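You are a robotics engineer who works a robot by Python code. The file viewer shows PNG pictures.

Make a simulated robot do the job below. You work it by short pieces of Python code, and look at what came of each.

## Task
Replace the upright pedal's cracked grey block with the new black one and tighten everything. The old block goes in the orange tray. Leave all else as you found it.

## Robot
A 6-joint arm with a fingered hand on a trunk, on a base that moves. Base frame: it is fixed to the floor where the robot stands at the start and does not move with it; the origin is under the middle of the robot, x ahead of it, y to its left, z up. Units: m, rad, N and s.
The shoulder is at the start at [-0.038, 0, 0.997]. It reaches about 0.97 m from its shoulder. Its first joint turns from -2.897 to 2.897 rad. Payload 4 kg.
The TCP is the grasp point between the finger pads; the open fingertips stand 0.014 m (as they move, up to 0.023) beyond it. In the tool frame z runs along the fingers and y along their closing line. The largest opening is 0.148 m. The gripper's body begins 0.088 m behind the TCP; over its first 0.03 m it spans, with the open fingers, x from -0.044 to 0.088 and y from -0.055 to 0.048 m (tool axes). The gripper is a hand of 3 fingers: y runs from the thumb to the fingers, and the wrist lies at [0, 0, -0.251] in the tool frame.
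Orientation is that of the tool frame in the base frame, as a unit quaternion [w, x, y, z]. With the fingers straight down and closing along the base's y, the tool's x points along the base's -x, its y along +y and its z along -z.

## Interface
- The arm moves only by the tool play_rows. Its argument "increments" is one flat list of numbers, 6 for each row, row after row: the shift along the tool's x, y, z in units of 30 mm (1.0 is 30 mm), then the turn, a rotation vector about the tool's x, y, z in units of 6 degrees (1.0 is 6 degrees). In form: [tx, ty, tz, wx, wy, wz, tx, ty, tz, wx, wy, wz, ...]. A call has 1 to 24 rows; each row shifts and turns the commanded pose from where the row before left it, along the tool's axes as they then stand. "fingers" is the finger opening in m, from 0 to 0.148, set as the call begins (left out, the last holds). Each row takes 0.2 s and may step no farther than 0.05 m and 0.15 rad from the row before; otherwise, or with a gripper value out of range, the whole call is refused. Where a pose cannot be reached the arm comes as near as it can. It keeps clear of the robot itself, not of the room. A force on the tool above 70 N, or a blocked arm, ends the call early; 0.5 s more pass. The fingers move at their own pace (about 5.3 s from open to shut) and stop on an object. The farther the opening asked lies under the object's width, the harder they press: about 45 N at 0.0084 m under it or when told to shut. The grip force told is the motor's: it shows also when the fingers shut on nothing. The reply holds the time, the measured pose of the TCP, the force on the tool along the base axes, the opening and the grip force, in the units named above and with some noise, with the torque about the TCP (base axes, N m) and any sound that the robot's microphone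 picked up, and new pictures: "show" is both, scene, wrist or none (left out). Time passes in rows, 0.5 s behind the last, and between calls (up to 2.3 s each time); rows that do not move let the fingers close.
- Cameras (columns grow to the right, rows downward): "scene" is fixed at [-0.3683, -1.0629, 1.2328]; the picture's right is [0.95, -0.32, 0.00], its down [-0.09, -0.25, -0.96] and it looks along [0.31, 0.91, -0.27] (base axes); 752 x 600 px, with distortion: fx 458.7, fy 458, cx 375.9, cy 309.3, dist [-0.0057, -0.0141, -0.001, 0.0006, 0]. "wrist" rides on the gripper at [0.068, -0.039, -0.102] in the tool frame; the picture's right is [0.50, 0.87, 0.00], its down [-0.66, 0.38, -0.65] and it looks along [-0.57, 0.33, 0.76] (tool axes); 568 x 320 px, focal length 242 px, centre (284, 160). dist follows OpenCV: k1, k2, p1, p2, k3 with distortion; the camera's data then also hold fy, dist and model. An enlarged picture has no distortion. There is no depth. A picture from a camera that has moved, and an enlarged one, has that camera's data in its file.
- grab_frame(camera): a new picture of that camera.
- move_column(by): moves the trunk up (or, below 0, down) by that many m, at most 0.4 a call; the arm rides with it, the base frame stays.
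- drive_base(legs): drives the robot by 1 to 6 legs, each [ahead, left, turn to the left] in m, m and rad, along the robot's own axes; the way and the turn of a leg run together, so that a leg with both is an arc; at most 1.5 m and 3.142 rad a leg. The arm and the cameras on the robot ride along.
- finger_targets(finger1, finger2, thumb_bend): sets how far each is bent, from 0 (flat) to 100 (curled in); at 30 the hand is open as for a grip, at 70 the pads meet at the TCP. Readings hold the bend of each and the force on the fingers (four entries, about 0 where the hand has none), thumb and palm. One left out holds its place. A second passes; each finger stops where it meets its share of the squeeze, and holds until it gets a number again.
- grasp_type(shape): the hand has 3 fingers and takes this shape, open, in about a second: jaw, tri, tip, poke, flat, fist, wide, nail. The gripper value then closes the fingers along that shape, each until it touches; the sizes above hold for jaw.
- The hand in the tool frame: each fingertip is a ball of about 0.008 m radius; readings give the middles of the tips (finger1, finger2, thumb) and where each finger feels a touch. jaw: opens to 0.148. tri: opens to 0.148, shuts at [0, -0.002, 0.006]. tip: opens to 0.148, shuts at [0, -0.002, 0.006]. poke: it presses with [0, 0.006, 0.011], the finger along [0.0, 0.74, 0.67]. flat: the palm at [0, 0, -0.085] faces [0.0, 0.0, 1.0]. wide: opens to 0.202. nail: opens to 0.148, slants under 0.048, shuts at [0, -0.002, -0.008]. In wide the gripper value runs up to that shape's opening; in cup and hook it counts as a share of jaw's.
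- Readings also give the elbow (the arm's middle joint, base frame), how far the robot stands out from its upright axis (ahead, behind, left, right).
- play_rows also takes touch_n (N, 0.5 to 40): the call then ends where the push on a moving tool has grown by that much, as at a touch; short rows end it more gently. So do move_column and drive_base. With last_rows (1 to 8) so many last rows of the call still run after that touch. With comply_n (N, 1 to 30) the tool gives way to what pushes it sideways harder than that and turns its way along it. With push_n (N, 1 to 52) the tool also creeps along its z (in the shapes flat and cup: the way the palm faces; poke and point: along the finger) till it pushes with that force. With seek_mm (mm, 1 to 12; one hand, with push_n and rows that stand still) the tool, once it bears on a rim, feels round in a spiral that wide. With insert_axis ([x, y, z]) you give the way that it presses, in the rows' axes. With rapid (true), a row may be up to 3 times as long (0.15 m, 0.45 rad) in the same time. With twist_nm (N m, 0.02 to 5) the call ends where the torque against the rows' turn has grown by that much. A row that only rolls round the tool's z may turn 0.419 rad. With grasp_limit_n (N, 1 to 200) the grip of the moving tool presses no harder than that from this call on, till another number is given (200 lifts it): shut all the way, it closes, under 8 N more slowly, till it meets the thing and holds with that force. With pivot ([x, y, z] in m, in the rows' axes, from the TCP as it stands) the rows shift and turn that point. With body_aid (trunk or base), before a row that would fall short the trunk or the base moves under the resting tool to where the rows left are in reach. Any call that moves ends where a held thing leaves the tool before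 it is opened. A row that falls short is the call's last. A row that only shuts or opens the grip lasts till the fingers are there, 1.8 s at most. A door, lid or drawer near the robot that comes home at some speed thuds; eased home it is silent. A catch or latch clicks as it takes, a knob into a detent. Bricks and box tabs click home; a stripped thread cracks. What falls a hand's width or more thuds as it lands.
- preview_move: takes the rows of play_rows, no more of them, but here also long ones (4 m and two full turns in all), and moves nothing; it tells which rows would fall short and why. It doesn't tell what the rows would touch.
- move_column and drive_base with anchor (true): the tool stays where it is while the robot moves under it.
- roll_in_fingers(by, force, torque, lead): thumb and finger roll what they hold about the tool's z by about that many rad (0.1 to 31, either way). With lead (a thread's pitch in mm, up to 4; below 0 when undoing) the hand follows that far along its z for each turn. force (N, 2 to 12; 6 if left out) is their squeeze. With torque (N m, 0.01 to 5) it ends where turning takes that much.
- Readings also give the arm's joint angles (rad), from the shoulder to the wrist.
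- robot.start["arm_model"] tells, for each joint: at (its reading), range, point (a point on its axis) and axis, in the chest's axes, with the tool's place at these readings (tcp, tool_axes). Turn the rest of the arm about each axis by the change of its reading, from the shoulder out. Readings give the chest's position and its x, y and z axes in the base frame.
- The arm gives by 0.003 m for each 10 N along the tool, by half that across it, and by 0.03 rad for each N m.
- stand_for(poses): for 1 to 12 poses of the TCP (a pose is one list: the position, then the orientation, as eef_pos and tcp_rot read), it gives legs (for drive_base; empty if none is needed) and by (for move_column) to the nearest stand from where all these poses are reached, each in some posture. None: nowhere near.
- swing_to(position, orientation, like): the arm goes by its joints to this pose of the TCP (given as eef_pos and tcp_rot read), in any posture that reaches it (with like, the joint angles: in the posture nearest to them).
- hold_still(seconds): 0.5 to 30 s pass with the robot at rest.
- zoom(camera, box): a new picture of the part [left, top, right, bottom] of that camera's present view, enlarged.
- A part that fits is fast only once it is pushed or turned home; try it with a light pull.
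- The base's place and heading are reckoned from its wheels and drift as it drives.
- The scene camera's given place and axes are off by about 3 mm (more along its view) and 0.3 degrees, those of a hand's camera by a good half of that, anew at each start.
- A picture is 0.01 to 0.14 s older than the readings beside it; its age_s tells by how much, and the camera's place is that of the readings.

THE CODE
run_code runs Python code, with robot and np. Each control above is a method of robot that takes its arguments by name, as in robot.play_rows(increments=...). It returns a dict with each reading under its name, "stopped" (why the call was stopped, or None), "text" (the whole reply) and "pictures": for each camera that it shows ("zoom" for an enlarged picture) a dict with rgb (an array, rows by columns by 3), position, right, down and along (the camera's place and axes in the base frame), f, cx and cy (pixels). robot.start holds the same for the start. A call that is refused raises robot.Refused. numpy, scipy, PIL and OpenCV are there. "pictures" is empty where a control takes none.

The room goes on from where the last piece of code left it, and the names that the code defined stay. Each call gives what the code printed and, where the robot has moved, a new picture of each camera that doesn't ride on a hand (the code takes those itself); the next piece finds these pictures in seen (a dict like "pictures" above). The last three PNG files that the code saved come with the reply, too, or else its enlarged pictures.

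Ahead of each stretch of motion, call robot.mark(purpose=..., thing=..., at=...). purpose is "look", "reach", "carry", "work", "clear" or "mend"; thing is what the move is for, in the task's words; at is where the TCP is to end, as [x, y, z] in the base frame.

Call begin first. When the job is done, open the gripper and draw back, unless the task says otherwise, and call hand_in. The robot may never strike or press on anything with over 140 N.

Request:
begin()

```text
The code runs in /workdir/runs/start0.
time_s: 0.0
eef_pos: [0.3311, -0.1, 1.1146]
tcp_rot: [0.0, 0.0, 1.0, -0.001]
contact_force: [-0.2, -0.5, 1.2]
moment: [0.0, -0.01, -0.01]
grip_width: 0.1476
grip_force: 0.2
shape: jaw
bend: [30.0, 30.0, 30.0]
finger forces: [0.0, 0.0, 0.1, 0.1, 0.0, 0.0]
fingertips: [[0.0714, 0.0418, 0.0061], [-0.0709, 0.0406, 0.0051], [0.0004, -0.0822, 0.0062]]
joint angles: [0.333, -0.201, 0.0, 1.709, 0.065, 1.445, -1.906]
elbow: [0.0027, 0.0127, 1.3716]
trunk travel left (down, up): [-0.147, 0.17]
robot x, y, heading: [0.0025, -0.0004, 0.004]
stands out: [0.414, 0.316, 0.329, 0.26]
chest position: [-0.0668, 0.0007, 1.0033]
chest axes: [[0.9803, 0.0, -0.1973], [0.0, 1.0, 0.0], [0.1973, 0.0, 0.9803]]
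at 0 s; pictures: scene
```

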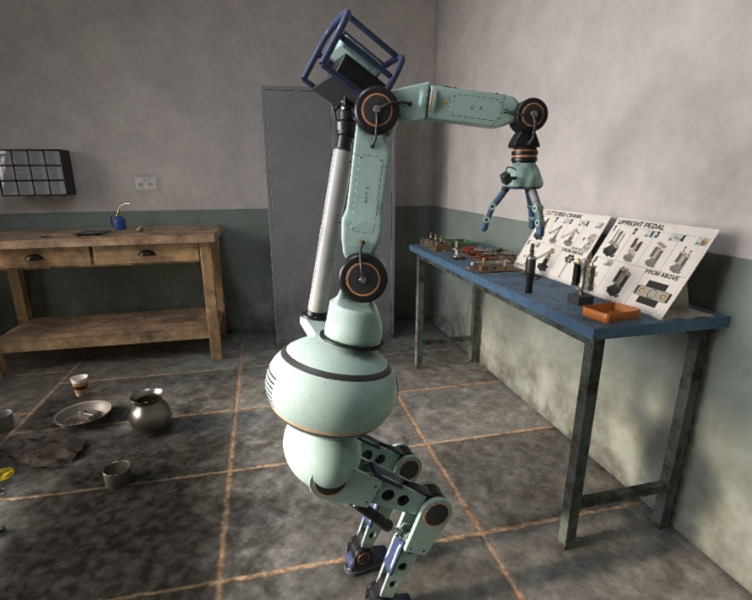

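```python
print(robot.start.keys())
print(robot.start['arm_model'])
r=robot.zoom(camera='scene',box=[590,205,730,325])
r=robot.zoom(camera='scene',box=[510,225,650,335])
r=robot.zoom(camera='scene',box=[410,195,620,320])
```

```text
dict_keys(['stopped', 'text', 'time_s', 'eef_pos', 'tcp_rot', 'contact_force', 'moment', 'grip_width', 'grip_force', 'shape', 'bend', 'finger forces', 'fingertips', 'joint angles', 'elbow', 'trunk travel left (down, up)', 'robot x, y, heading', 'stands out', 'chest position', 'chest axes', 'pictures', 'arm_model'])
{'at': [0.33353, -0.20071, 0.0, 1.70885, 0.0651, 1.44548, -1.90642], 'range': [[-2.86234, 2.86234], [-1.46608, 2.05949], [0.0, 0.0], [0.03491, 2.56563], [-2.86234, 2.86234], [-2.00713, 2.00713], [-3.00197, 3.00197]], 'point': [[0.03, 0.0, -0.1675], [0.03, 0.0, 0.0], [0.0088, 0.0073, 0.1101], [-0.0053, 0.0122, 0.3745], [0.0967, -0.0231, 0.4193], [0.3184, -0.0999, 0.434], [0.3322, -0.0999, 0.3654]], 'axis': [[0.0, 0.0, -1.0], [0.3274, 0.9449, 0.0], [0.0, 0.0, 0.0], [0.3274, 0.9449, 0.0], [0.9431, -0.3267, 0.0626], [0.3228, 0.9442, 0.065], [0.1975, -0.0001, -0.9803]], 'slides': [False, False, False, False, False, False, False], 'tcp': [0.3679, -0.0999, 0.1883], 'tool_axes': [[-0.9803, 0.0, -0.1975], [0.0, 1.0, -0.0001], [0.1975, -0.0001, -0.9803]]}
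at 0 s; pictures: 002_zoom.png, 003_zoom.png, 004_zoom.png
```

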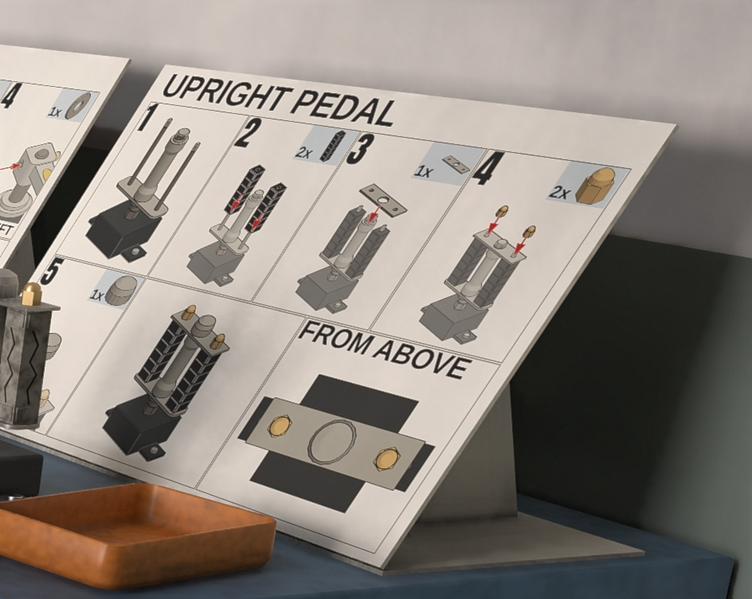

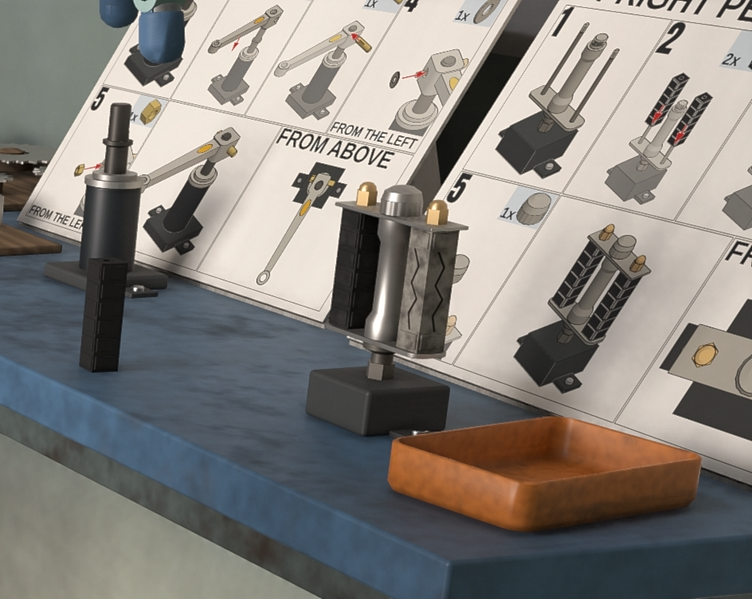

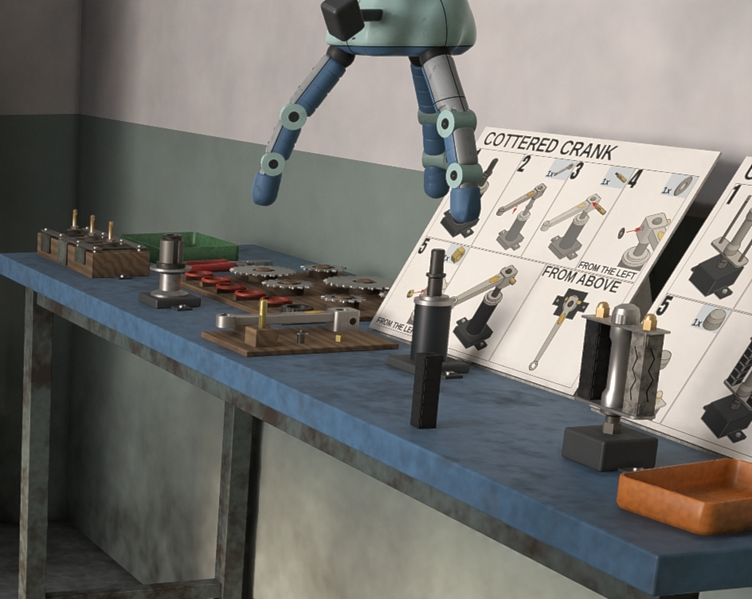

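```python
from PIL import Image
import cv2
def save(p,name): Image.fromarray(p['rgb']).save(name)
zs={}
zs['ped']=robot.zoom(camera='scene',box=[553,252,623,308])['pictures']['zoom']; save(zs['ped'],'a.png')
zs['sheet']=robot.zoom(camera='scene',box=[600,215,710,295])['pictures']['zoom']; save(zs['sheet'],'b.png')
w=robot.grab_frame(camera='wrist')['pictures']['wrist']; save(w,'c.png')
for p in (zs['ped'],w,robot.start['pictures']['scene']): print({k:v for k,v in p.items() if k!='rgb'}, p['rgb'].shape)
```

```text
{'position': array([-0.3683, -1.0629,  1.2328]), 'right': array([ 0.9479, -0.3187,  0.    ]), 'down': array([-0.0854, -0.2539, -0.9635]), 'along': array([ 0.307 ,  0.9132, -0.2678]), 'f': 4893.7, 'cx': -1889.7, 'cy': 611.6, 'age_s': 0.1} (599, 752, 3)
{'position': array([ 0.2624, -0.1388,  1.2178]), 'right': array([-4.996e-01,  8.662e-01,  5.000e-04]), 'down': array([0.6561, 0.3781, 0.6531]), 'along': array([ 0.5656,  0.3267, -0.7572]), 'f': 242.1, 'cx': 284.0, 'cy': 160.0, 'age_s': 0.114} (320, 568, 3)
{'position': array([-0.3683, -1.0629,  1.2328]), 'right': array([ 0.9479, -0.3187,  0.    ]), 'down': array([-0.0854, -0.2539, -0.9635]), 'along': array([ 0.307 ,  0.9132, -0.2678]), 'f': 458.7, 'cx': 375.9, 'cy': 309.3, 'fy': 458.0, 'dist': array([-0.0057, -0.0141, -0.001 ,  0.0006,  0.    ]), 'model': 'radial', 'age_s': 0.1} (600, 752, 3)
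at 0 s; pictures: a.png, b.png, c.png
```

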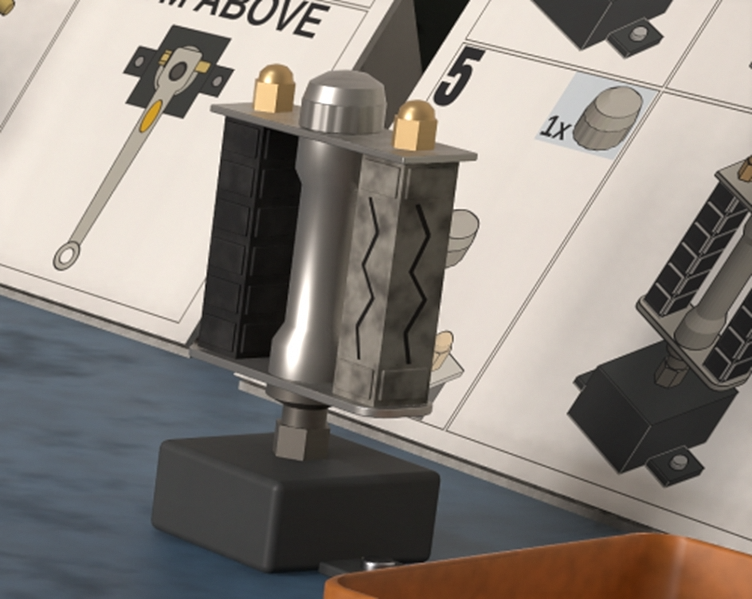

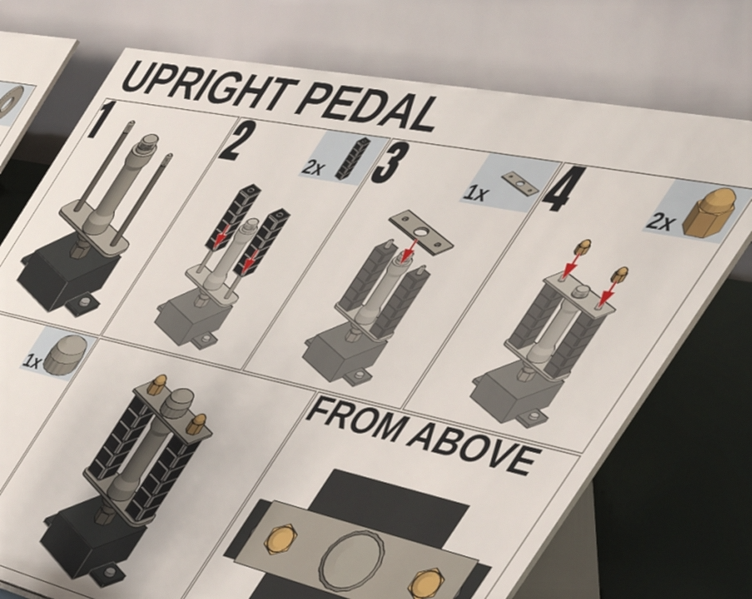

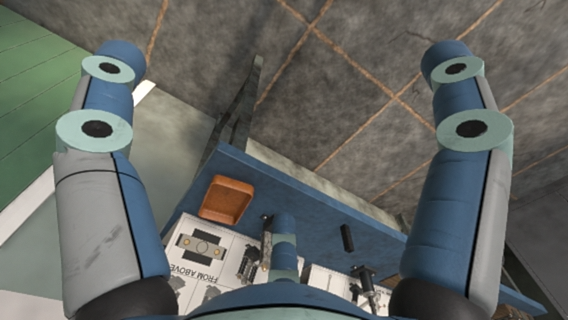

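```python
zs['w0']=robot.zoom(camera='wrist',box=[180,160,400,300])['pictures']['zoom']; save(zs['w0'],'a.png')
zs['s0']=robot.zoom(camera='scene',box=[515,245,645,345])['pictures']['zoom']; save(zs['s0'],'b.png')
zs['s1']=robot.zoom(camera='scene',box=[625,270,685,318])['pictures']['zoom']; save(zs['s1'],'c.png')
for k in ('w0','s0'): print({k:v for k,v in zs[k].items() if k!='rgb'}, zs[k]['rgb'].shape)
```

```text
{'position': array([ 0.2624, -0.1388,  1.2178]), 'right': array([-4.996e-01,  8.662e-01,  5.000e-04]), 'down': array([0.6561, 0.3781, 0.6531]), 'along': array([ 0.5656,  0.3267, -0.7572]), 'f': 553.4, 'cx': 270.3, 'cy': 0.0, 'age_s': 0.114} (320, 568, 3)
{'position': array([-0.3683, -1.0629,  1.2328]), 'right': array([ 0.9479, -0.3187,  0.    ]), 'down': array([-0.0854, -0.2539, -0.9635]), 'along': array([ 0.307 ,  0.9132, -0.2678]), 'f': 2638.0, 'cx': -799.8, 'cy': 381.2, 'age_s': 0.1} (599, 752, 3)
at 0 s; pictures: a.png, b.png, c.png
```

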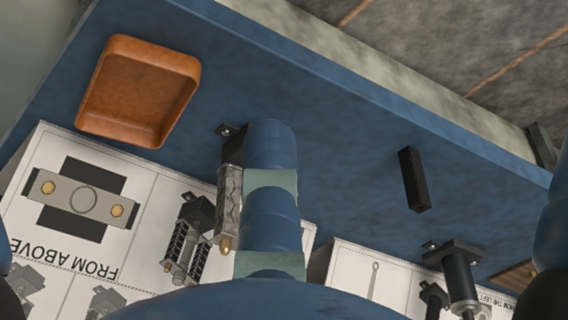

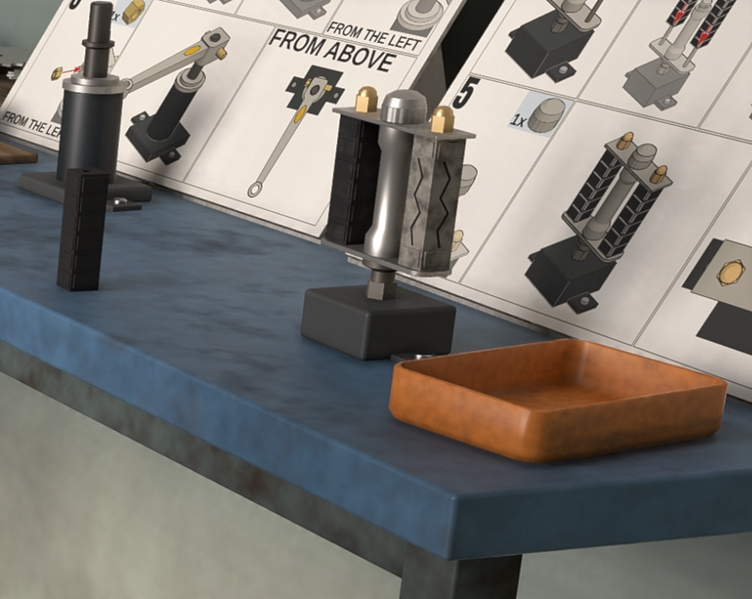

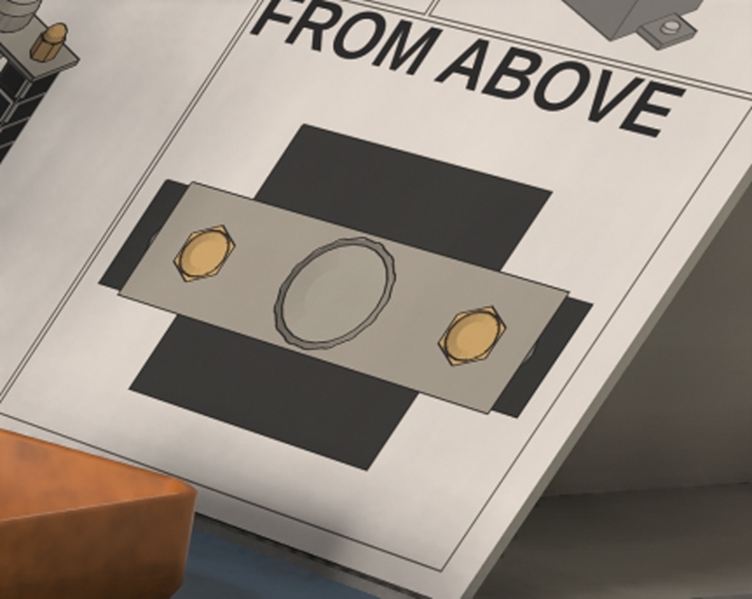

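```python
from scipy.spatial.transform import Rotation as Rot
np.set_printoptions(precision=4,suppress=True,linewidth=160)
def ray(p,u,v):
    d=p['along']+p['right']*(u-p['cx'])/p['f']+p['down']*(v-p['cy'])/p.get('fy',p['f'])
    return np.array(p['position']),d/np.linalg.norm(d)
def tri(*obs):
    A=np.zeros((3,3));b=np.zeros(3);R=[]
    for p,u,v in obs:
        o,d=ray(p,u,v);M=np.eye(3)-np.outer(d,d);A+=M;b+=M@o;R.append((o,M))
    x=np.linalg.solve(A,b)
    return x,[round(float(np.linalg.norm(M@(x-o))),4) for o,M in R]
def onz(p,u,v,z):
    o,d=ray(p,u,v);return o+d*(z-o[2])/d[2]
def proj(p,X):
    d=np.array(X)-p['position'];z=d@p['along']
    return np.array([p['cx']+p['f']*(d@p['right'])/z,p['cy']+p.get('fy',p['f'])*(d@p['down'])/z])
W=zs['w0'];S=zs['s0']
print('newblock top',tri((W,420,206),(S,86,171)))
print('near nut top',tri((W,225,250),(S,443,107)))
print('crank post collar',tri((W,467,306),(S,93,80)))
print('foot screw',tri((W,224,129),(S,422,356)))
print('tray corner near-front',tri((W,112,36),(S,532,410)))
print('tray corner far-front',tri((W,199,63),(S,394,364)))
print('tray corner far-back',tri((W,159,148),(S,575,339)))
print('tray corner near-back',tri((W,76,126),(S,726,380)))
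```

```text
newblock top (array([0.6423, 0.2573, 0.9278]), [0.0007, 0.0007])
near nut top (array([0.7261, 0.0763, 0.9868]), [0.0062, 0.0062])
crank post collar (array([0.7733, 0.4333, 0.9495]), [0.0014, 0.0014])
foot screw (array([0.7286, 0.0687, 0.8504]), [0.0032, 0.0032])
tray corner near-front (array([ 0.64  , -0.0911,  0.8683]), [0.008, 0.008])
tray corner far-front (array([ 0.6283, -0.0106,  0.8728]), [0.0079, 0.0079])
tray corner far-back (array([0.7751, 0.0126, 0.8686]), [0.0052, 0.0052])
tray corner near-back (array([ 0.7824, -0.0777,  0.8683]), [0.0053, 0.0053])
at 0 s; pictures: none, as the robot has not moved
```

```python
def crop(p,box,name,scale=None,grid=20,pts=None,gain=1.0,gamma=1.0):
    l,t,r,b=[int(round(x)) for x in box]
    H,Wd=p['rgb'].shape[:2]; l=max(l,0);t=max(t,0);r=min(r,Wd);b=min(b,H)
    if scale is None: scale=max(1,int(min(1100/(r-l),900/(b-t))))
    im=p['rgb'][t:b,l:r].astype(np.float32)/255
    im=(np.clip((im*gain),0,1)**gamma*255).astype(np.uint8)
    im=cv2.resize(im,None,fx=scale,fy=scale,interpolation=cv2.INTER_CUBIC)
    im=np.ascontiguousarray(im)
    if grid:
        for x in range((l//grid+1)*grid,r,grid):
            X=int((x-l+.5)*scale);cv2.line(im,(X,0),(X,8),(0,255,0),1);cv2.putText(im,str(x),(X-12,20),0,.38,(0,255,0),1)
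            for y in range((t//grid+1)*grid,b,grid):
                cv2.circle(im,(X,int((y-t+.5)*scale)),1,(0,255,0),-1)
        for y in range((t//grid+1)*grid,b,grid):
            Y=int((y-t+.5)*scale);cv2.line(im,(0,Y),(8,Y),(0,255,0),1);cv2.putText(im,str(y),(10,Y+4),0,.38,(0,255,0),1)
    if pts is not None:
        for q in pts:
            cv2.circle(im,(int((q[0]-l+.5)*scale),int((q[1]-t+.5)*scale)),1,(255,0,0),-1)
    Image.fromarray(im).save(name); return (l,t,scale)
def zavg(cam,box,n=4):
    ps=[robot.zoom(camera=cam,box=[float(x) for x in box])['pictures']['zoom'] for i in range(n)]
    p=dict(ps[-1]);p['rgb']=np.mean([q['rgb'].astype(float) for q in ps],0).round().astype(np.uint8)
    for k in ('position','right','down','along'): p[k]=np.mean([q[k] for q in ps],0)
    return p
print(crop(zs['ped'],(190,40,500,220),'a.png'))
zs['blk']=robot.zoom(camera='scene',box=[500,255,560,303])['pictures']['zoom'];print(crop(zs['blk'],(250,200,500,530),'b.png',gain=2,gamma=.7))
zs['hand']=robot.zoom(camera='scene',box=[460,150,575,242])['pictures']['zoom'];save(zs['hand'],'c.png')
```

```text
(190, 40, 3)
(250, 200, 2)
at 0 s; pictures: a.png, b.png, c.png
```

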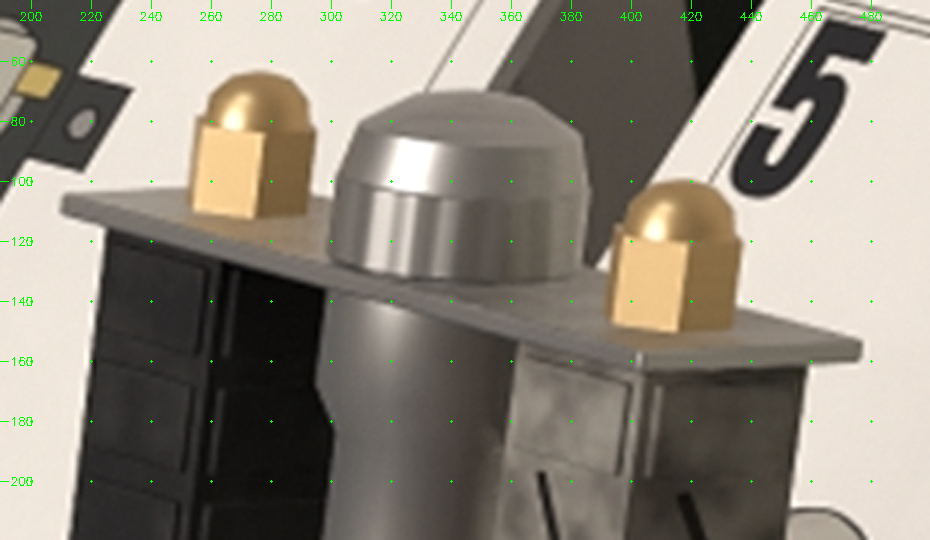

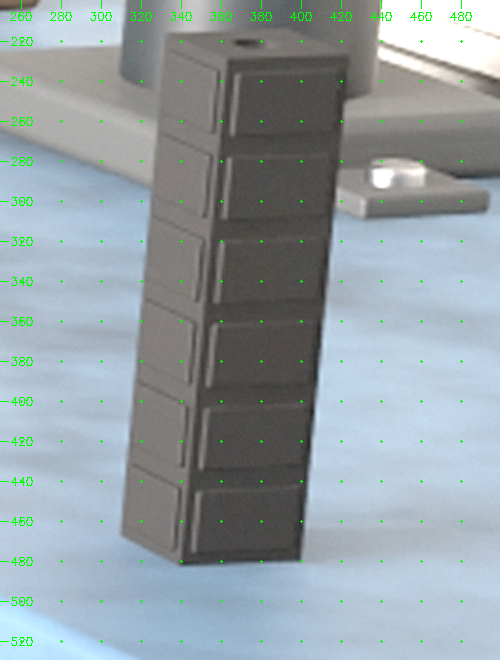

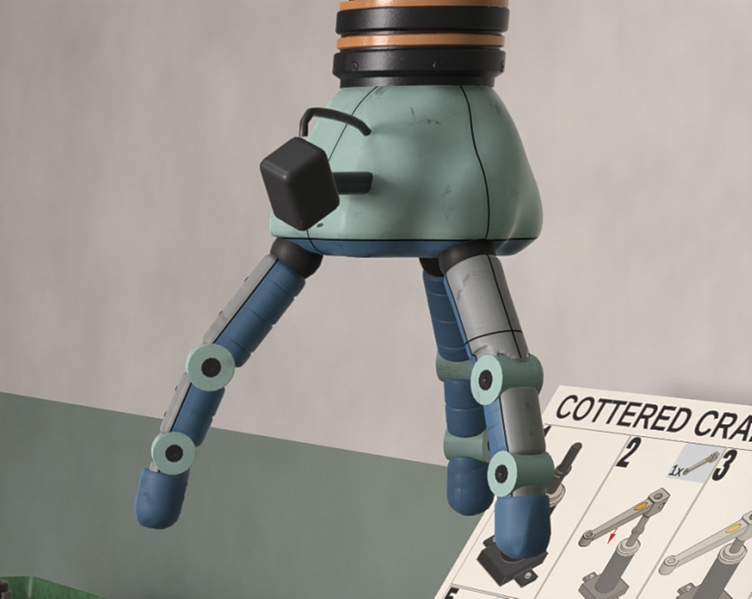

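```python
P=zs['ped']
for z in (0.965,0.97,0.975):
    a=onz(P,210.5,105,z);b=onz(P,403,157.5,z);c=onz(P,477,153,z)
    print(z,a,b,c,np.linalg.norm(a-b),np.linalg.norm(b-c),(a+c)/2,np.degrees(np.arctan2(*(a-b)[1::-1])),np.degrees(np.arctan2(*(c-b)[1::-1])))
B=zs['blk']
for z in (0.84,0.845,0.85):
    a=onz(B,310,467,z);b=onz(B,340,480,z);c=onz(B,400,479,z)
    print(z,a,b,c,np.linalg.norm(a-b),np.linalg.norm(b-c),(a+c)/2,np.degrees(np.arctan2(*(a-b)[1::-1])),np.degrees(np.arctan2(*(c-b)[1::-1])))
    print(' table',onz(S,0,286,z),onz(S,455,497,z),onz(S,752,473,z),' sheet',onz(S,200,198,z),onz(S,560,332,z))
def quat(R): q=Rot.from_matrix(R).as_quat(); return [q[3],q[0],q[1],q[2]]
def Rq(q): return Rot.from_quat([q[1],q[2],q[3],q[0]]).as_matrix()
R0=np.diag([-1.,1,-1])
def Ryaw(deg): return Rot.from_euler('z',deg,degrees=True).as_matrix()@R0
poses=[list(p)+quat(Ryaw(-90)) for p in [(0.73,0.11,1.10),(0.73,0.11,0.96),(0.64,0.257,0.9),(0.705,-0.04,0.9),(0.63,0.1,0.85)]]
print(robot.stand_for(poses=[[float(x) for x in p] for p in poses])['text'])
zs['body']=robot.zoom(camera='scene',box=[240,230,720,600])['pictures']['zoom'];save(zs['body'],'c.png')
```

```text
0.965 [0.7832 0.2162 0.965 ] [0.7711 0.1192 0.965 ] [0.7985 0.1182 0.965 ] 0.09777746482335013 0.027449098109995004 [0.7909 0.1672 0.965 ] 82.87745343249426 -2.1258639811547724
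0.97 [0.7617 0.1923 0.97  ] [0.7498 0.0971 0.97  ] [0.7768 0.0961 0.97  ] 0.09595189602530403 0.026936605613542473 [0.7692 0.1442 0.97  ] 82.87745343249426 -2.125863981155054
0.975 [0.7402 0.1685 0.975 ] [0.7286 0.0751 0.975 ] [0.755  0.0741 0.975 ] 0.0941263272272577 0.02642411311708994 [0.7476 0.1213 0.975 ] 82.87745343249424 -2.1258639811553466
0.84 [0.6759 0.3217 0.84  ] [0.6741 0.305  0.84  ] [0.6916 0.3004 0.84  ] 0.016804553730729407 0.01804289816744563 [0.6837 0.3111 0.84  ] 84.02282578951532 -14.609001131400015
 table [0.6388 0.329  0.84  ] [ 0.587  -0.1123  0.84  ] [ 0.7549 -0.1284  0.84  ]  sheet [0.946 0.521 0.84 ] [0.8851 0.122  0.84  ]
0.845 [0.6626 0.3041 0.845 ] [0.6608 0.2876 0.845 ] [0.6781 0.2831 0.845 ] 0.016590646478555657 0.0178132278750901 [0.6703 0.2936 0.845 ] 84.0228257895153 -14.609001131400753
 table [0.626  0.3113 0.845 ] [ 0.5748 -0.1244  0.845 ] [ 0.7406 -0.1403  0.845 ]  sheet [0.9293 0.5008 0.845 ] [0.8692 0.107  0.845 ]
0.85 [0.6493 0.2864 0.85  ] [0.6476 0.2702 0.85  ] [0.6646 0.2657 0.85  ] 0.016376739226382345 0.017583557582734676 [0.6569 0.2761 0.85  ] 84.02282578951544 -14.609001131399927
 table [0.6132 0.2935 0.85  ] [ 0.5626 -0.1365  0.85  ] [ 0.7263 -0.1522  0.85  ]  sheet [0.9126 0.4807 0.85  ] [0.8532 0.0919 0.85  ]
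legs: [[0.3, 0.075, 0.0]]
by: 0.0
at 0 s; pictures: scene, c.png
```

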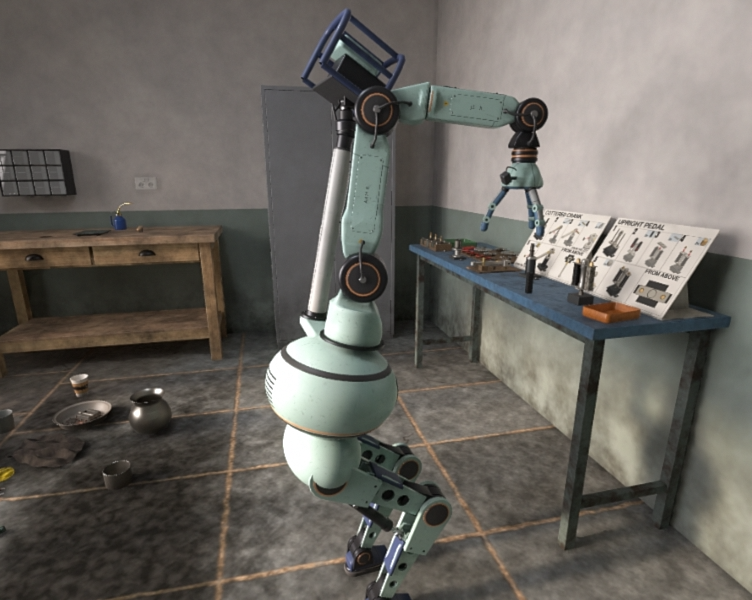

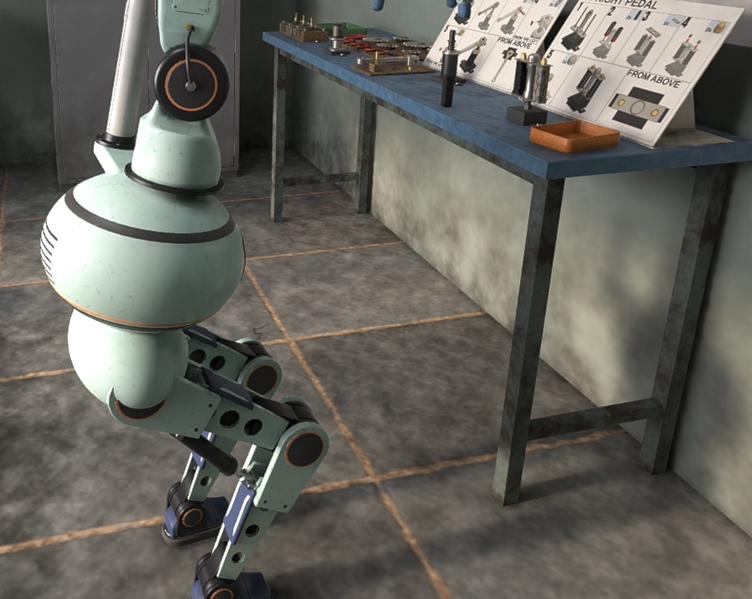

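```python
Bd=zs['body']
print('leg',onz(Bd,492,497,0),onz(Bd,505,506,0),onz(Bd,520,502,0))
def ony(p,u,v,y):
    o,d=ray(p,u,v);return o+d*(y-o[1])/d[1]
for y in (0.1,0.15,0.2):
    print(y,'R knee',ony(Bd,305,447,-y-0.05),ony(Bd,329,445,-y-0.04),'L knee',ony(Bd,261,379,y-0.05),ony(Bd,281,376,y-0.04))
print('sheet top', tri((zs['sheet'],125,48),(zs['w0'],316,224)))
AM=robot.start['arm_model']
def fk(q,cp,ca):
    R=np.eye(3);t=np.zeros(3)
    for i in range(7):
        ax=np.array(AM['axis'][i]);pt=np.array(AM['point'][i])
        Ri=Rot.from_rotvec(ax*(q[i]-AM['at'][i])).as_matrix()
        t=t+R@(pt-Ri@pt);R=R@Ri
    C=np.array(ca).T
    return np.array(cp)+C@(R@np.array(AM['tcp'])+t),C@R@np.array(AM['tool_axes']).T
from scipy.optimize import least_squares
def ik(p,R,cp,ca,q0=(0,0.3,0,1.3,0,1.4,0)):
    def f(q):
        a,b=fk(q,cp,ca);return np.r_[a-p,0.3*Rot.from_matrix(b@R.T).as_rotvec(),q[2]]
    s=least_squares(f,q0);return s.x,np.linalg.norm(s.fun)
st=robot.start
for ahead in (0.25,0.30):
  cp=np.array(st['chest position'])+[ahead,0.12,0]
  for p in poses: print(ahead,p[:3],ik(np.array(p[:3]),Ryaw(-96),cp,st['chest axes']))
```

```text
leg [ 0.6607 -0.0083  0.    ] [ 0.6704 -0.0394  0.    ] [ 0.7106 -0.0406  0.    ]
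0.1 R knee [ 0.1073 -0.15    0.3918] [ 0.159  -0.14    0.3745] L knee [0.109  0.05   0.3928] [0.1565 0.06   0.3826]
0.15 R knee [ 0.0813 -0.2     0.4379] [ 0.1305 -0.19    0.421 ] L knee [0.1304 0.1    0.3551] [0.1799 0.11   0.3447]
0.2 R knee [ 0.0552 -0.25    0.4839] [ 0.1019 -0.24    0.4675] L knee [0.1519 0.15   0.3174] [0.2033 0.16   0.3069]
sheet top (array([ 0.5514, -0.0486,  1.1111]), [0.0985, 0.0985])
0.25 [0.73, 0.11, 1.1] (array([ 0.0244,  0.1696, -0.    ,  1.2612,  0.0048,  1.5121,  0.0804]), np.float64(2.6094415037365864e-08))
0.25 [0.73, 0.11, 0.96] (array([0.023 , 0.2248, 0.    , 1.5862, 0.005 , 1.132 , 0.08  ]), np.float64(2.2416273881930633e-08))
0.25 [0.64, 0.257, 0.9] (array([-0.3372,  0.1398, -0.    ,  1.9263, -0.0842,  0.8894,  0.4888]), np.float64(2.1922861413779234e-08))
0.25 [0.705, -0.04, 0.9] (array([ 0.3413,  0.2997, -0.    ,  1.6694,  0.0792,  0.9864, -0.2742]), np.float64(9.852459139447984e-10))
0.25 [0.63, 0.1, 0.85] (array([0.0532, 0.1474, 0.    , 2.0809, 0.016 , 0.7149, 0.0404]), np.float64(1.781611355956183e-08))
0.3 [0.73, 0.11, 1.1] (array([ 0.0275,  0.0243, -0.    ,  1.4674,  0.0055,  1.4513,  0.077 ]), np.float64(1.476816533305971e-13))
0.3 [0.73, 0.11, 0.96] (array([0.0257, 0.0999, 0.    , 1.7756, 0.0058, 1.0675, 0.0767]), np.float64(1.0038077047506914e-13))
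0.3 [0.64, 0.257, 0.9] (array([-0.3815,  0.036 , -0.    ,  2.0841, -0.0989,  0.8391,  0.5456]), np.float64(1.5027229085370055e-12))
0.3 [0.705, -0.04, 0.9] (array([ 0.379 ,  0.1925,  0.    ,  1.8483,  0.092 ,  0.9179, -0.3236]), np.float64(1.639882061501759e-08))
0.3 [0.63, 0.1, 0.85] (array([0.0608, 0.0455, 0.    , 2.2426, 0.0197, 0.6553, 0.0294]), np.float64(4.6171457997860164e-14))
at 0 s; pictures: none, as the robot has not moved
```

```python
last=robot.start
log=[]
def rep(r,full=False):
    global last
    last=r;log.append({k:v for k,v in r.items() if k!='pictures'})
    if full: print(r['text']);return r
    R=Rq(r['tcp_rot']);e=Rot.from_matrix(R@R0.T).as_euler('ZYX',degrees=True)
    print('t',r['time_s'],'pos',r['eef_pos'],'ypr',e.round(2),'F',r['contact_force'],'M',r['moment'],'w',r['grip_width'],'gf',r['grip_force'],'ff',r['finger forces'],'stop',r['stopped'])
    ex={k:v for k,v in r.items() if k not in robot.start}
    if ex: print('   ',ex)
    return r
robot.mark(purpose='reach',thing='the upright pedal',at=[0.621,0.01,1.115])
r=rep(robot.drive_base(legs=[[0.29,0.11,0.0]]),True)
w1=robot.grab_frame(camera='wrist')['pictures']['wrist']; save(w1,'a.png')
```

```text
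time_s: 2.4
eef_pos: [0.6264, 0.013, 1.1147]
tcp_rot: [0.0, -0.002, 1.0, 0.0]
contact_force: [0.3, 0.1, -0.1]
moment: [-0.01, -0.01, 0.01]
grip_width: 0.1476
grip_force: 0.1
shape: jaw
bend: [30.0, 30.0, 30.0]
finger forces: [0.0, 0.0, 0.0, 0.0, 0.1, 0.1]
fingertips: [[0.0714, 0.0418, 0.0061], [-0.0709, 0.0406, 0.0051], [0.0004, -0.0822, 0.0062]]
joint angles: [0.333, -0.201, 0.0, 1.709, 0.065, 1.445, -1.906]
elbow: [0.2983, 0.1241, 1.3719]
trunk travel left (down, up): [-0.147, 0.17]
robot x, y, heading: [0.2973, 0.1152, 0.006]
stands out: [0.414, 0.316, 0.329, 0.26]
chest position: [0.228, 0.1126, 1.0039]
chest axes: [[0.9803, 0.0052, -0.1976], [-0.0053, 1.0, -0.0001], [0.1976, 0.0011, 0.9803]]
at 2 s; pictures: scene, a.png
```

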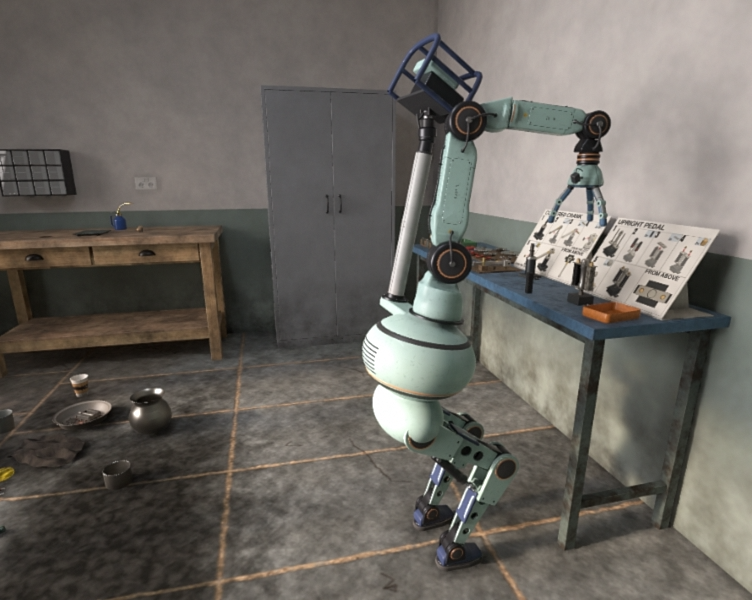

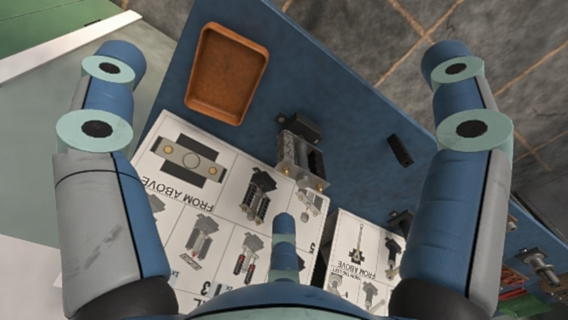

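```python
zs['w1p']=zavg('wrist',[232,112,382,197]);crop(zs['w1p'],(140,0,420,320),'a.png',scale=3,gamma=.8)
zs['w1b']=zavg('wrist',[353,124,447,177]);crop(zs['w1b'],(170,30,400,290),'b.png',scale=3,gain=2,gamma=.7)
zs['w1t']=zavg('wrist',[128,15,338,133]);crop(zs['w1t'],(120,0,440,320),'c.png',scale=2)
zs['hand1']=zavg('scene',[540,160,625,228])
for i in range(4):
    p=robot.grab_frame(camera='wrist');print(p['text'][:200]);p=p['pictures']['wrist'];print(p['position'],p['along'],p['right'])
```

```text
taken
[ 0.5583 -0.0263  1.2178] [ 0.5654  0.3294 -0.7562] [-0.5049  0.8632 -0.0016]
taken
[ 0.5583 -0.0263  1.2178] [ 0.5654  0.3294 -0.7562] [-0.5049  0.8632 -0.0016]
taken
[ 0.5583 -0.0263  1.2178] [ 0.5654  0.3294 -0.7562] [-0.5049  0.8632 -0.0016]
taken
[ 0.5583 -0.0263  1.2178] [ 0.5654  0.3294 -0.7562] [-0.5049  0.8632 -0.0016]
at 2 s; pictures: a.png, b.png, c.png
```

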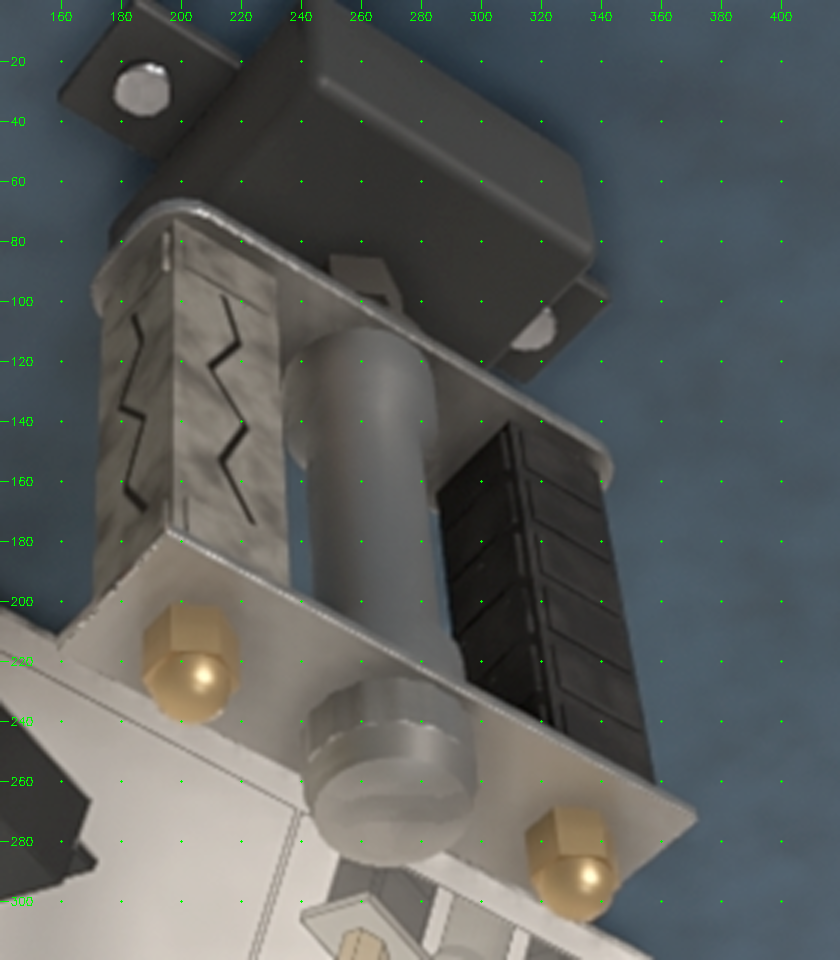

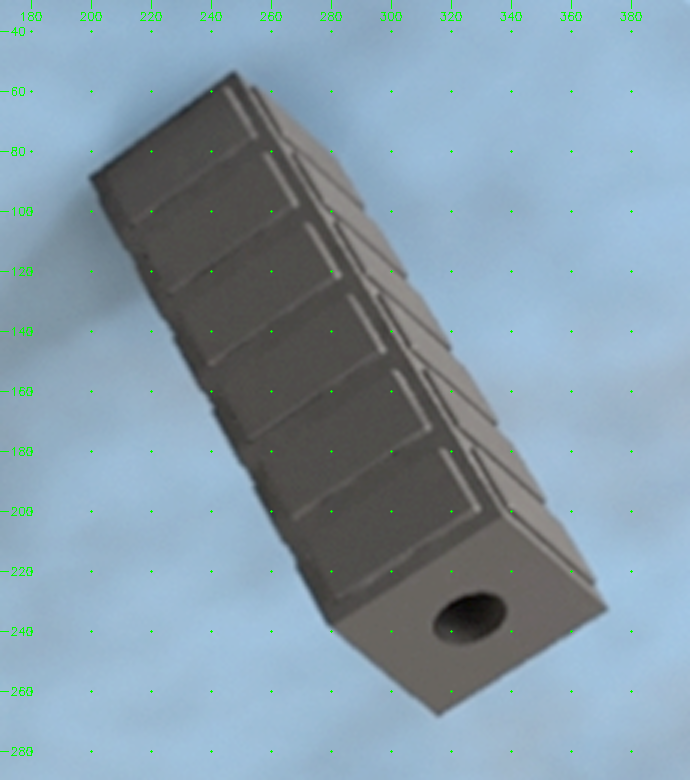

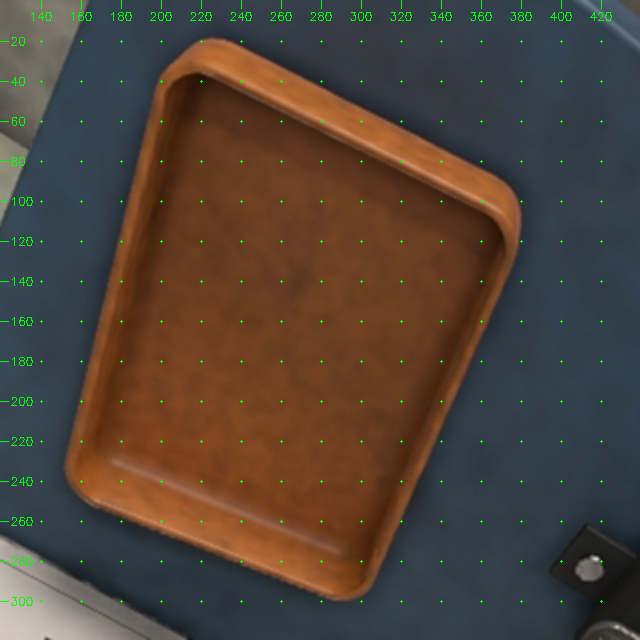

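```python
Wp=zs['w1p'];Wb=zs['w1b']
print('plate near front',tri((Wp,196,177.5),(P,403,157.5)))
print('plate far front',tri((Wp,371.5,272.5),(P,210.5,105)))
print('plate near back',tri((Wp,158,215),(P,477,153)))
print('nut near dome c',tri((Wp,203,227),(P,416.5,118)))
print('nut far dome c',tri((Wp,331.5,293.5),(P,276,81)))
print('blk hole',tri((Wb,326.3,235.7),(B,374,221)))
print('blk bottom corner',tri((Wb,248,53.5),(B,340,480)),tri((Wb,199,89),(B,400,479)))
print('blk top corner',tri((Wb,337,202),(B,363,227.5)),tri((Wb,280,238),(B,423,226)))
for z in (0.97,0.975):
    a=onz(Wp,371.5,272.5,z);b=onz(Wp,196,177.5,z);c=onz(Wp,158,215,z)
    print(z,a,b,c,np.linalg.norm(a-b),np.linalg.norm(b-c),(a+c)/2,np.degrees(np.arctan2(*(a-b)[1::-1])),np.degrees(np.arctan2(*(c-b)[1::-1])))
for z in (0.92,):
    q=[onz(Wb,*u,z) for u in [(372,232.5),(337,202),(280,238),(315.5,268)]]
    for i in range(4):
        d=q[i]-q[i-1];print(q[i],np.linalg.norm(d),np.degrees(np.arctan2(d[1],d[0])))
def tips(r): return np.array(r['eef_pos'])+np.array(r['fingertips'])@Rq(r['tcp_rot']).T
def circ(p,X,rad,n=24):
    d=X-p['position'];d/=np.linalg.norm(d);a=np.cross(d,[0.01,0.02,1]);a/=np.linalg.norm(a);b=np.cross(d,a)
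    return [proj(p,X+rad*(np.cos(t)*a+np.sin(t)*b)) for t in np.linspace(0,2*np.pi,n,endpoint=False)]
crop(zs['hand'],(100,400,600,599),'a.png',pts=sum([circ(zs['hand'],t,0.008) for t in tips(robot.start)],[]))
crop(zs['hand1'],(80,400,630,599),'b.png',pts=sum([circ(zs['hand1'],t,0.008) for t in tips(last)],[]))
crop(w1,(60,20,510,260),'c.png',pts=sum([circ(w1,t,0.008) for t in tips(last)],[]))
```

```text
plate near front (array([0.737 , 0.08  , 0.9742]), [0.0027, 0.0027])
plate far front (array([0.7419, 0.1633, 0.9758]), [0.0047, 0.0047])
plate near back (array([0.7597, 0.0764, 0.9748]), [0.0018, 0.0018])
nut near dome c (array([0.7488, 0.0895, 0.9838]), [0.0023, 0.0023])
nut far dome c (array([0.7519, 0.1492, 0.9853]), [0.0038, 0.0038])
blk hole (array([0.6815, 0.2956, 0.9146]), [0.0092, 0.0092])
blk bottom corner (array([0.6724, 0.2895, 0.8405]), [0.0084, 0.0084]) (array([0.69  , 0.2857, 0.8407]), [0.0081, 0.0081])
blk top corner (array([0.6716, 0.2878, 0.9148]), [0.0089, 0.0089]) (array([0.6884, 0.2833, 0.9155]), [0.0086, 0.0086])
0.97 [0.7501 0.1649 0.97  ] [0.7425 0.0804 0.97  ] [0.7655 0.0775 0.97  ] 0.08477485994175933 0.023197175390690807 [0.7578 0.1212 0.97  ] 84.84594068255083 -7.227150031978784
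0.975 [0.7463 0.161  0.975 ] [0.7388 0.0783 0.975 ] [0.7614 0.0754 0.975 ] 0.08306430990257936 0.022729112933251527 [0.7538 0.1182 0.975 ] 84.84594068255079 -7.2271500319787565
[0.6773 0.2908 0.92  ] 0.017162315833774113 170.36636516414367
[0.6746 0.274  0.92  ] 0.01703722445445146 -99.16050544059107
[0.6913 0.2708 0.92  ] 0.017046403978955852 -10.665448536042666
[0.6942 0.2879 0.92  ] 0.017343621911377862 80.43907725761727
at 2 s; pictures: a.png, b.png, c.png
```

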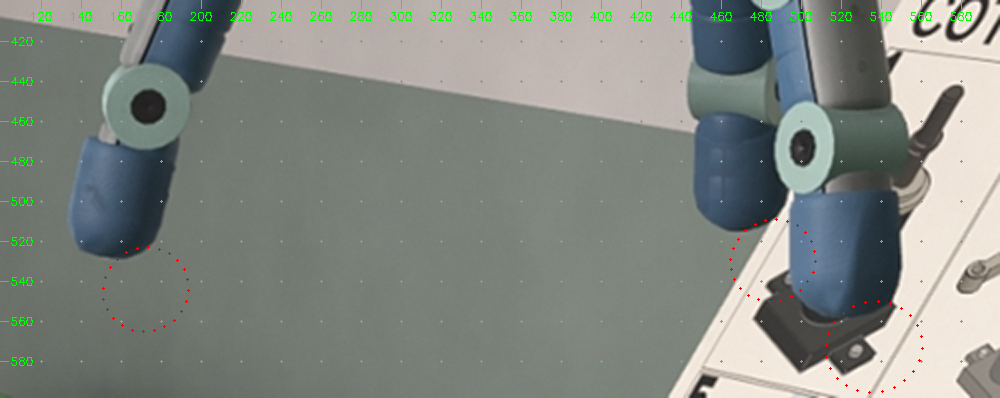

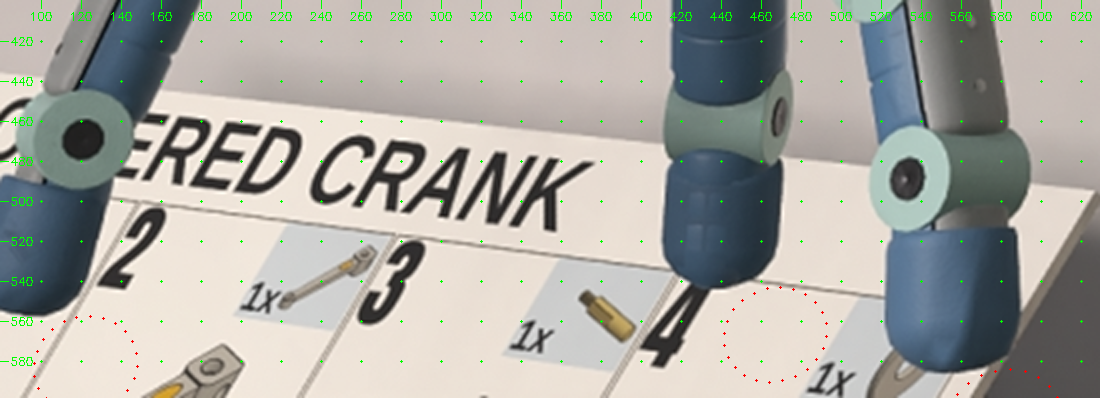

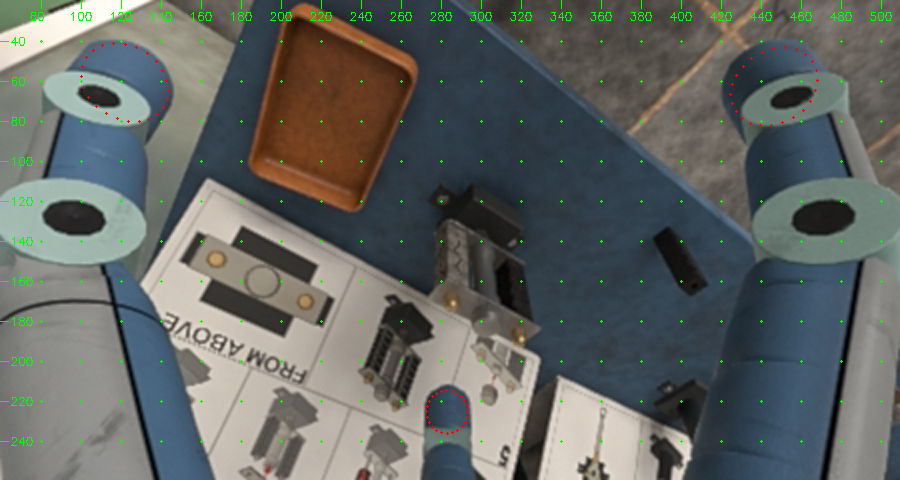

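```python
# observations: (view key, point name or known xyz, u, v, sigma px)
kind={k:'s' for k in ('ped','blk','s0','hand1','sheet')};kind.update(hand='s',w0='w0',w1p='w',w1b='w',w1t='w')
OBS=[]
def ob(k,n,u,v,s=1.0): OBS.append((k,n,u,v,s))
for n,a,b in [('pnf',(196,177.5),(403,157.5)),('pff',(371.5,272.5),(210.5,105)),('pnb',(158,215),(477,153)),('nutN',(203,227),(416.5,118)),('nutF',(331.5,293.5),(276,81))]:
    ob('w1p',n,*a);ob('ped',n,*b)
for n,a,b in [('bh',(326.3,235.7),(374,221)),('bb1',(248,53.5),(340,480)),('bb2',(199,89),(400,479)),('bt1',(337,202),(363,227.5)),('bt2',(280,238),(423,226))]:
    ob('w1b',n,*a);ob('blk',n,*b)
ob('w1p','scr',187,30);ob('ped','scr',381,564,2);ob('w0','scr',224,129,1.5);ob('w0','bh',420,206,1.5)
KN={}
for i,(a,b) in enumerate(zip([(157,506),(469,493),(521,534)],[(97,531),(440,518),(555,557)])):
    KN['t0%d'%i]=(tips(robot.start)[i],True);KN['t1%d'%i]=(tips(last)[i],False)
    ob('hand','t0%d'%i,*a,3);ob('hand1','t1%d'%i,*b,3)
def odo(X,c): return Rot.from_euler('z',c[14]).apply(X)+[c[12],c[13],0]
def corr(p,k,c=None):
    if c is None: c=CAL
    q=dict(p);A=np.array([p['right'],p['down'],p['along']]).T
    d=c[0:6] if k=='s' else c[6:12]
    pos=p['position']+A@d[:3];A=A@Rot.from_rotvec(d[3:]).as_matrix()
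    if k=='w0': pos=odo(pos,c);A=Rot.from_euler('z',c[14]).as_matrix()@A
    q['position']=pos;q['right'],q['down'],q['along']=A.T;return q
CAL=np.zeros(15);PT={}
SIG=np.r_[.006,.006,.008,.008,.008,.008,.0017,.0017,.003,.003,.003,.003,.006,.006,.006]
EXTRA=[]
def ba(verbose=True):
    global CAL
    names=sorted({o[1] for o in OBS if o[1] not in KN})
    for n in names:
        if n not in PT: PT[n]=tri(*[(corr(zs[k],kind[k]),u,v) for k,m,u,v,s in OBS if m==n])[0]
    def f(x):
        c=x[:15];X=dict(zip(names,x[15:].reshape(-1,3)));cams={k:corr(zs[k],kind[k],c) for k in {o[0] for o in OBS}}
        r=[]
        for k,n,u,v,s in OBS:
            Y=X[n] if n in X else (odo(KN[n][0],c) if KN[n][1] else KN[n][0])
            r+=list((proj(cams[k],Y)-[u,v])/s)
        for e in EXTRA: r+=list(np.atleast_1d(e(X,c)))
        return np.r_[r,c/SIG]
    s=least_squares(f,np.r_[CAL,np.concatenate([PT[n] for n in names])],x_scale=0.001)
    CAL=s.x[:15];PT.update(zip(names,s.x[15:].reshape(-1,3)))
    sd=np.sqrt(np.diag(np.linalg.inv(s.jac.T@s.jac)))
    if verbose:
        print('cal',CAL,'\nsd',sd[:15],'rms',np.sqrt(np.mean(s.fun**2)))
        for i,n in enumerate(names): print(n,PT[n],sd[15+3*i:18+3*i])
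        for i,o in enumerate(OBS):
            if np.abs(s.fun[2*i:2*i+2]).max()>2: print('  big',o,s.fun[2*i:2*i+2])
ba()
Sc=corr(S,'s');zt=PT['bb1'][2]
print('table',onz(Sc,0,286,zt),onz(Sc,455,497,zt),onz(Sc,752,473,zt),' sheet',onz(Sc,200,198,zt),onz(Sc,560,332,zt))
```

```text
cal [ 0.0025  0.0019 -0.0011 -0.0094  0.0036  0.0044  0.0004  0.0007 -0.0018 -0.0026 -0.0003  0.0009  0.0048  0.0039  0.0001] 
sd [0.0045 0.0033 0.0057 0.0028 0.0029 0.0028 0.0011 0.0015 0.002  0.0026 0.0025 0.0027 0.002  0.0028 0.0032] rms 0.40185693530857736
bb1 [0.6858 0.3025 0.8188] [0.0022 0.0029 0.002 ]
bb2 [0.7047 0.2997 0.8182] [0.0022 0.0029 0.002 ]
bh [0.6966 0.3113 0.8939] [0.0021 0.0029 0.0018]
bt1 [0.6858 0.3025 0.8946] [0.0021 0.0028 0.0017]
bt2 [0.7042 0.2993 0.8944] [0.0021 0.0029 0.0017]
nutF [0.7779 0.1671 0.9612] [0.0021 0.0023 0.0013]
nutN [0.7716 0.1009 0.9611] [0.002  0.0021 0.0012]
pff [0.7662 0.1811 0.9519] [0.0021 0.0024 0.0014]
pnb [0.7822 0.0863 0.9522] [0.0021 0.002  0.0013]
pnf [0.7576 0.0897 0.9518] [0.002  0.002  0.0012]
scr [0.7716 0.0921 0.8225] [0.0023 0.0022 0.0019]
table [0.6508 0.3273 0.8188] [ 0.6056 -0.1076  0.8188] [ 0.7735 -0.1268  0.8188]  sheet [0.9498 0.506  0.8188] [0.898  0.1183 0.8188]
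at 2 s; pictures: none, as the robot has not moved
```

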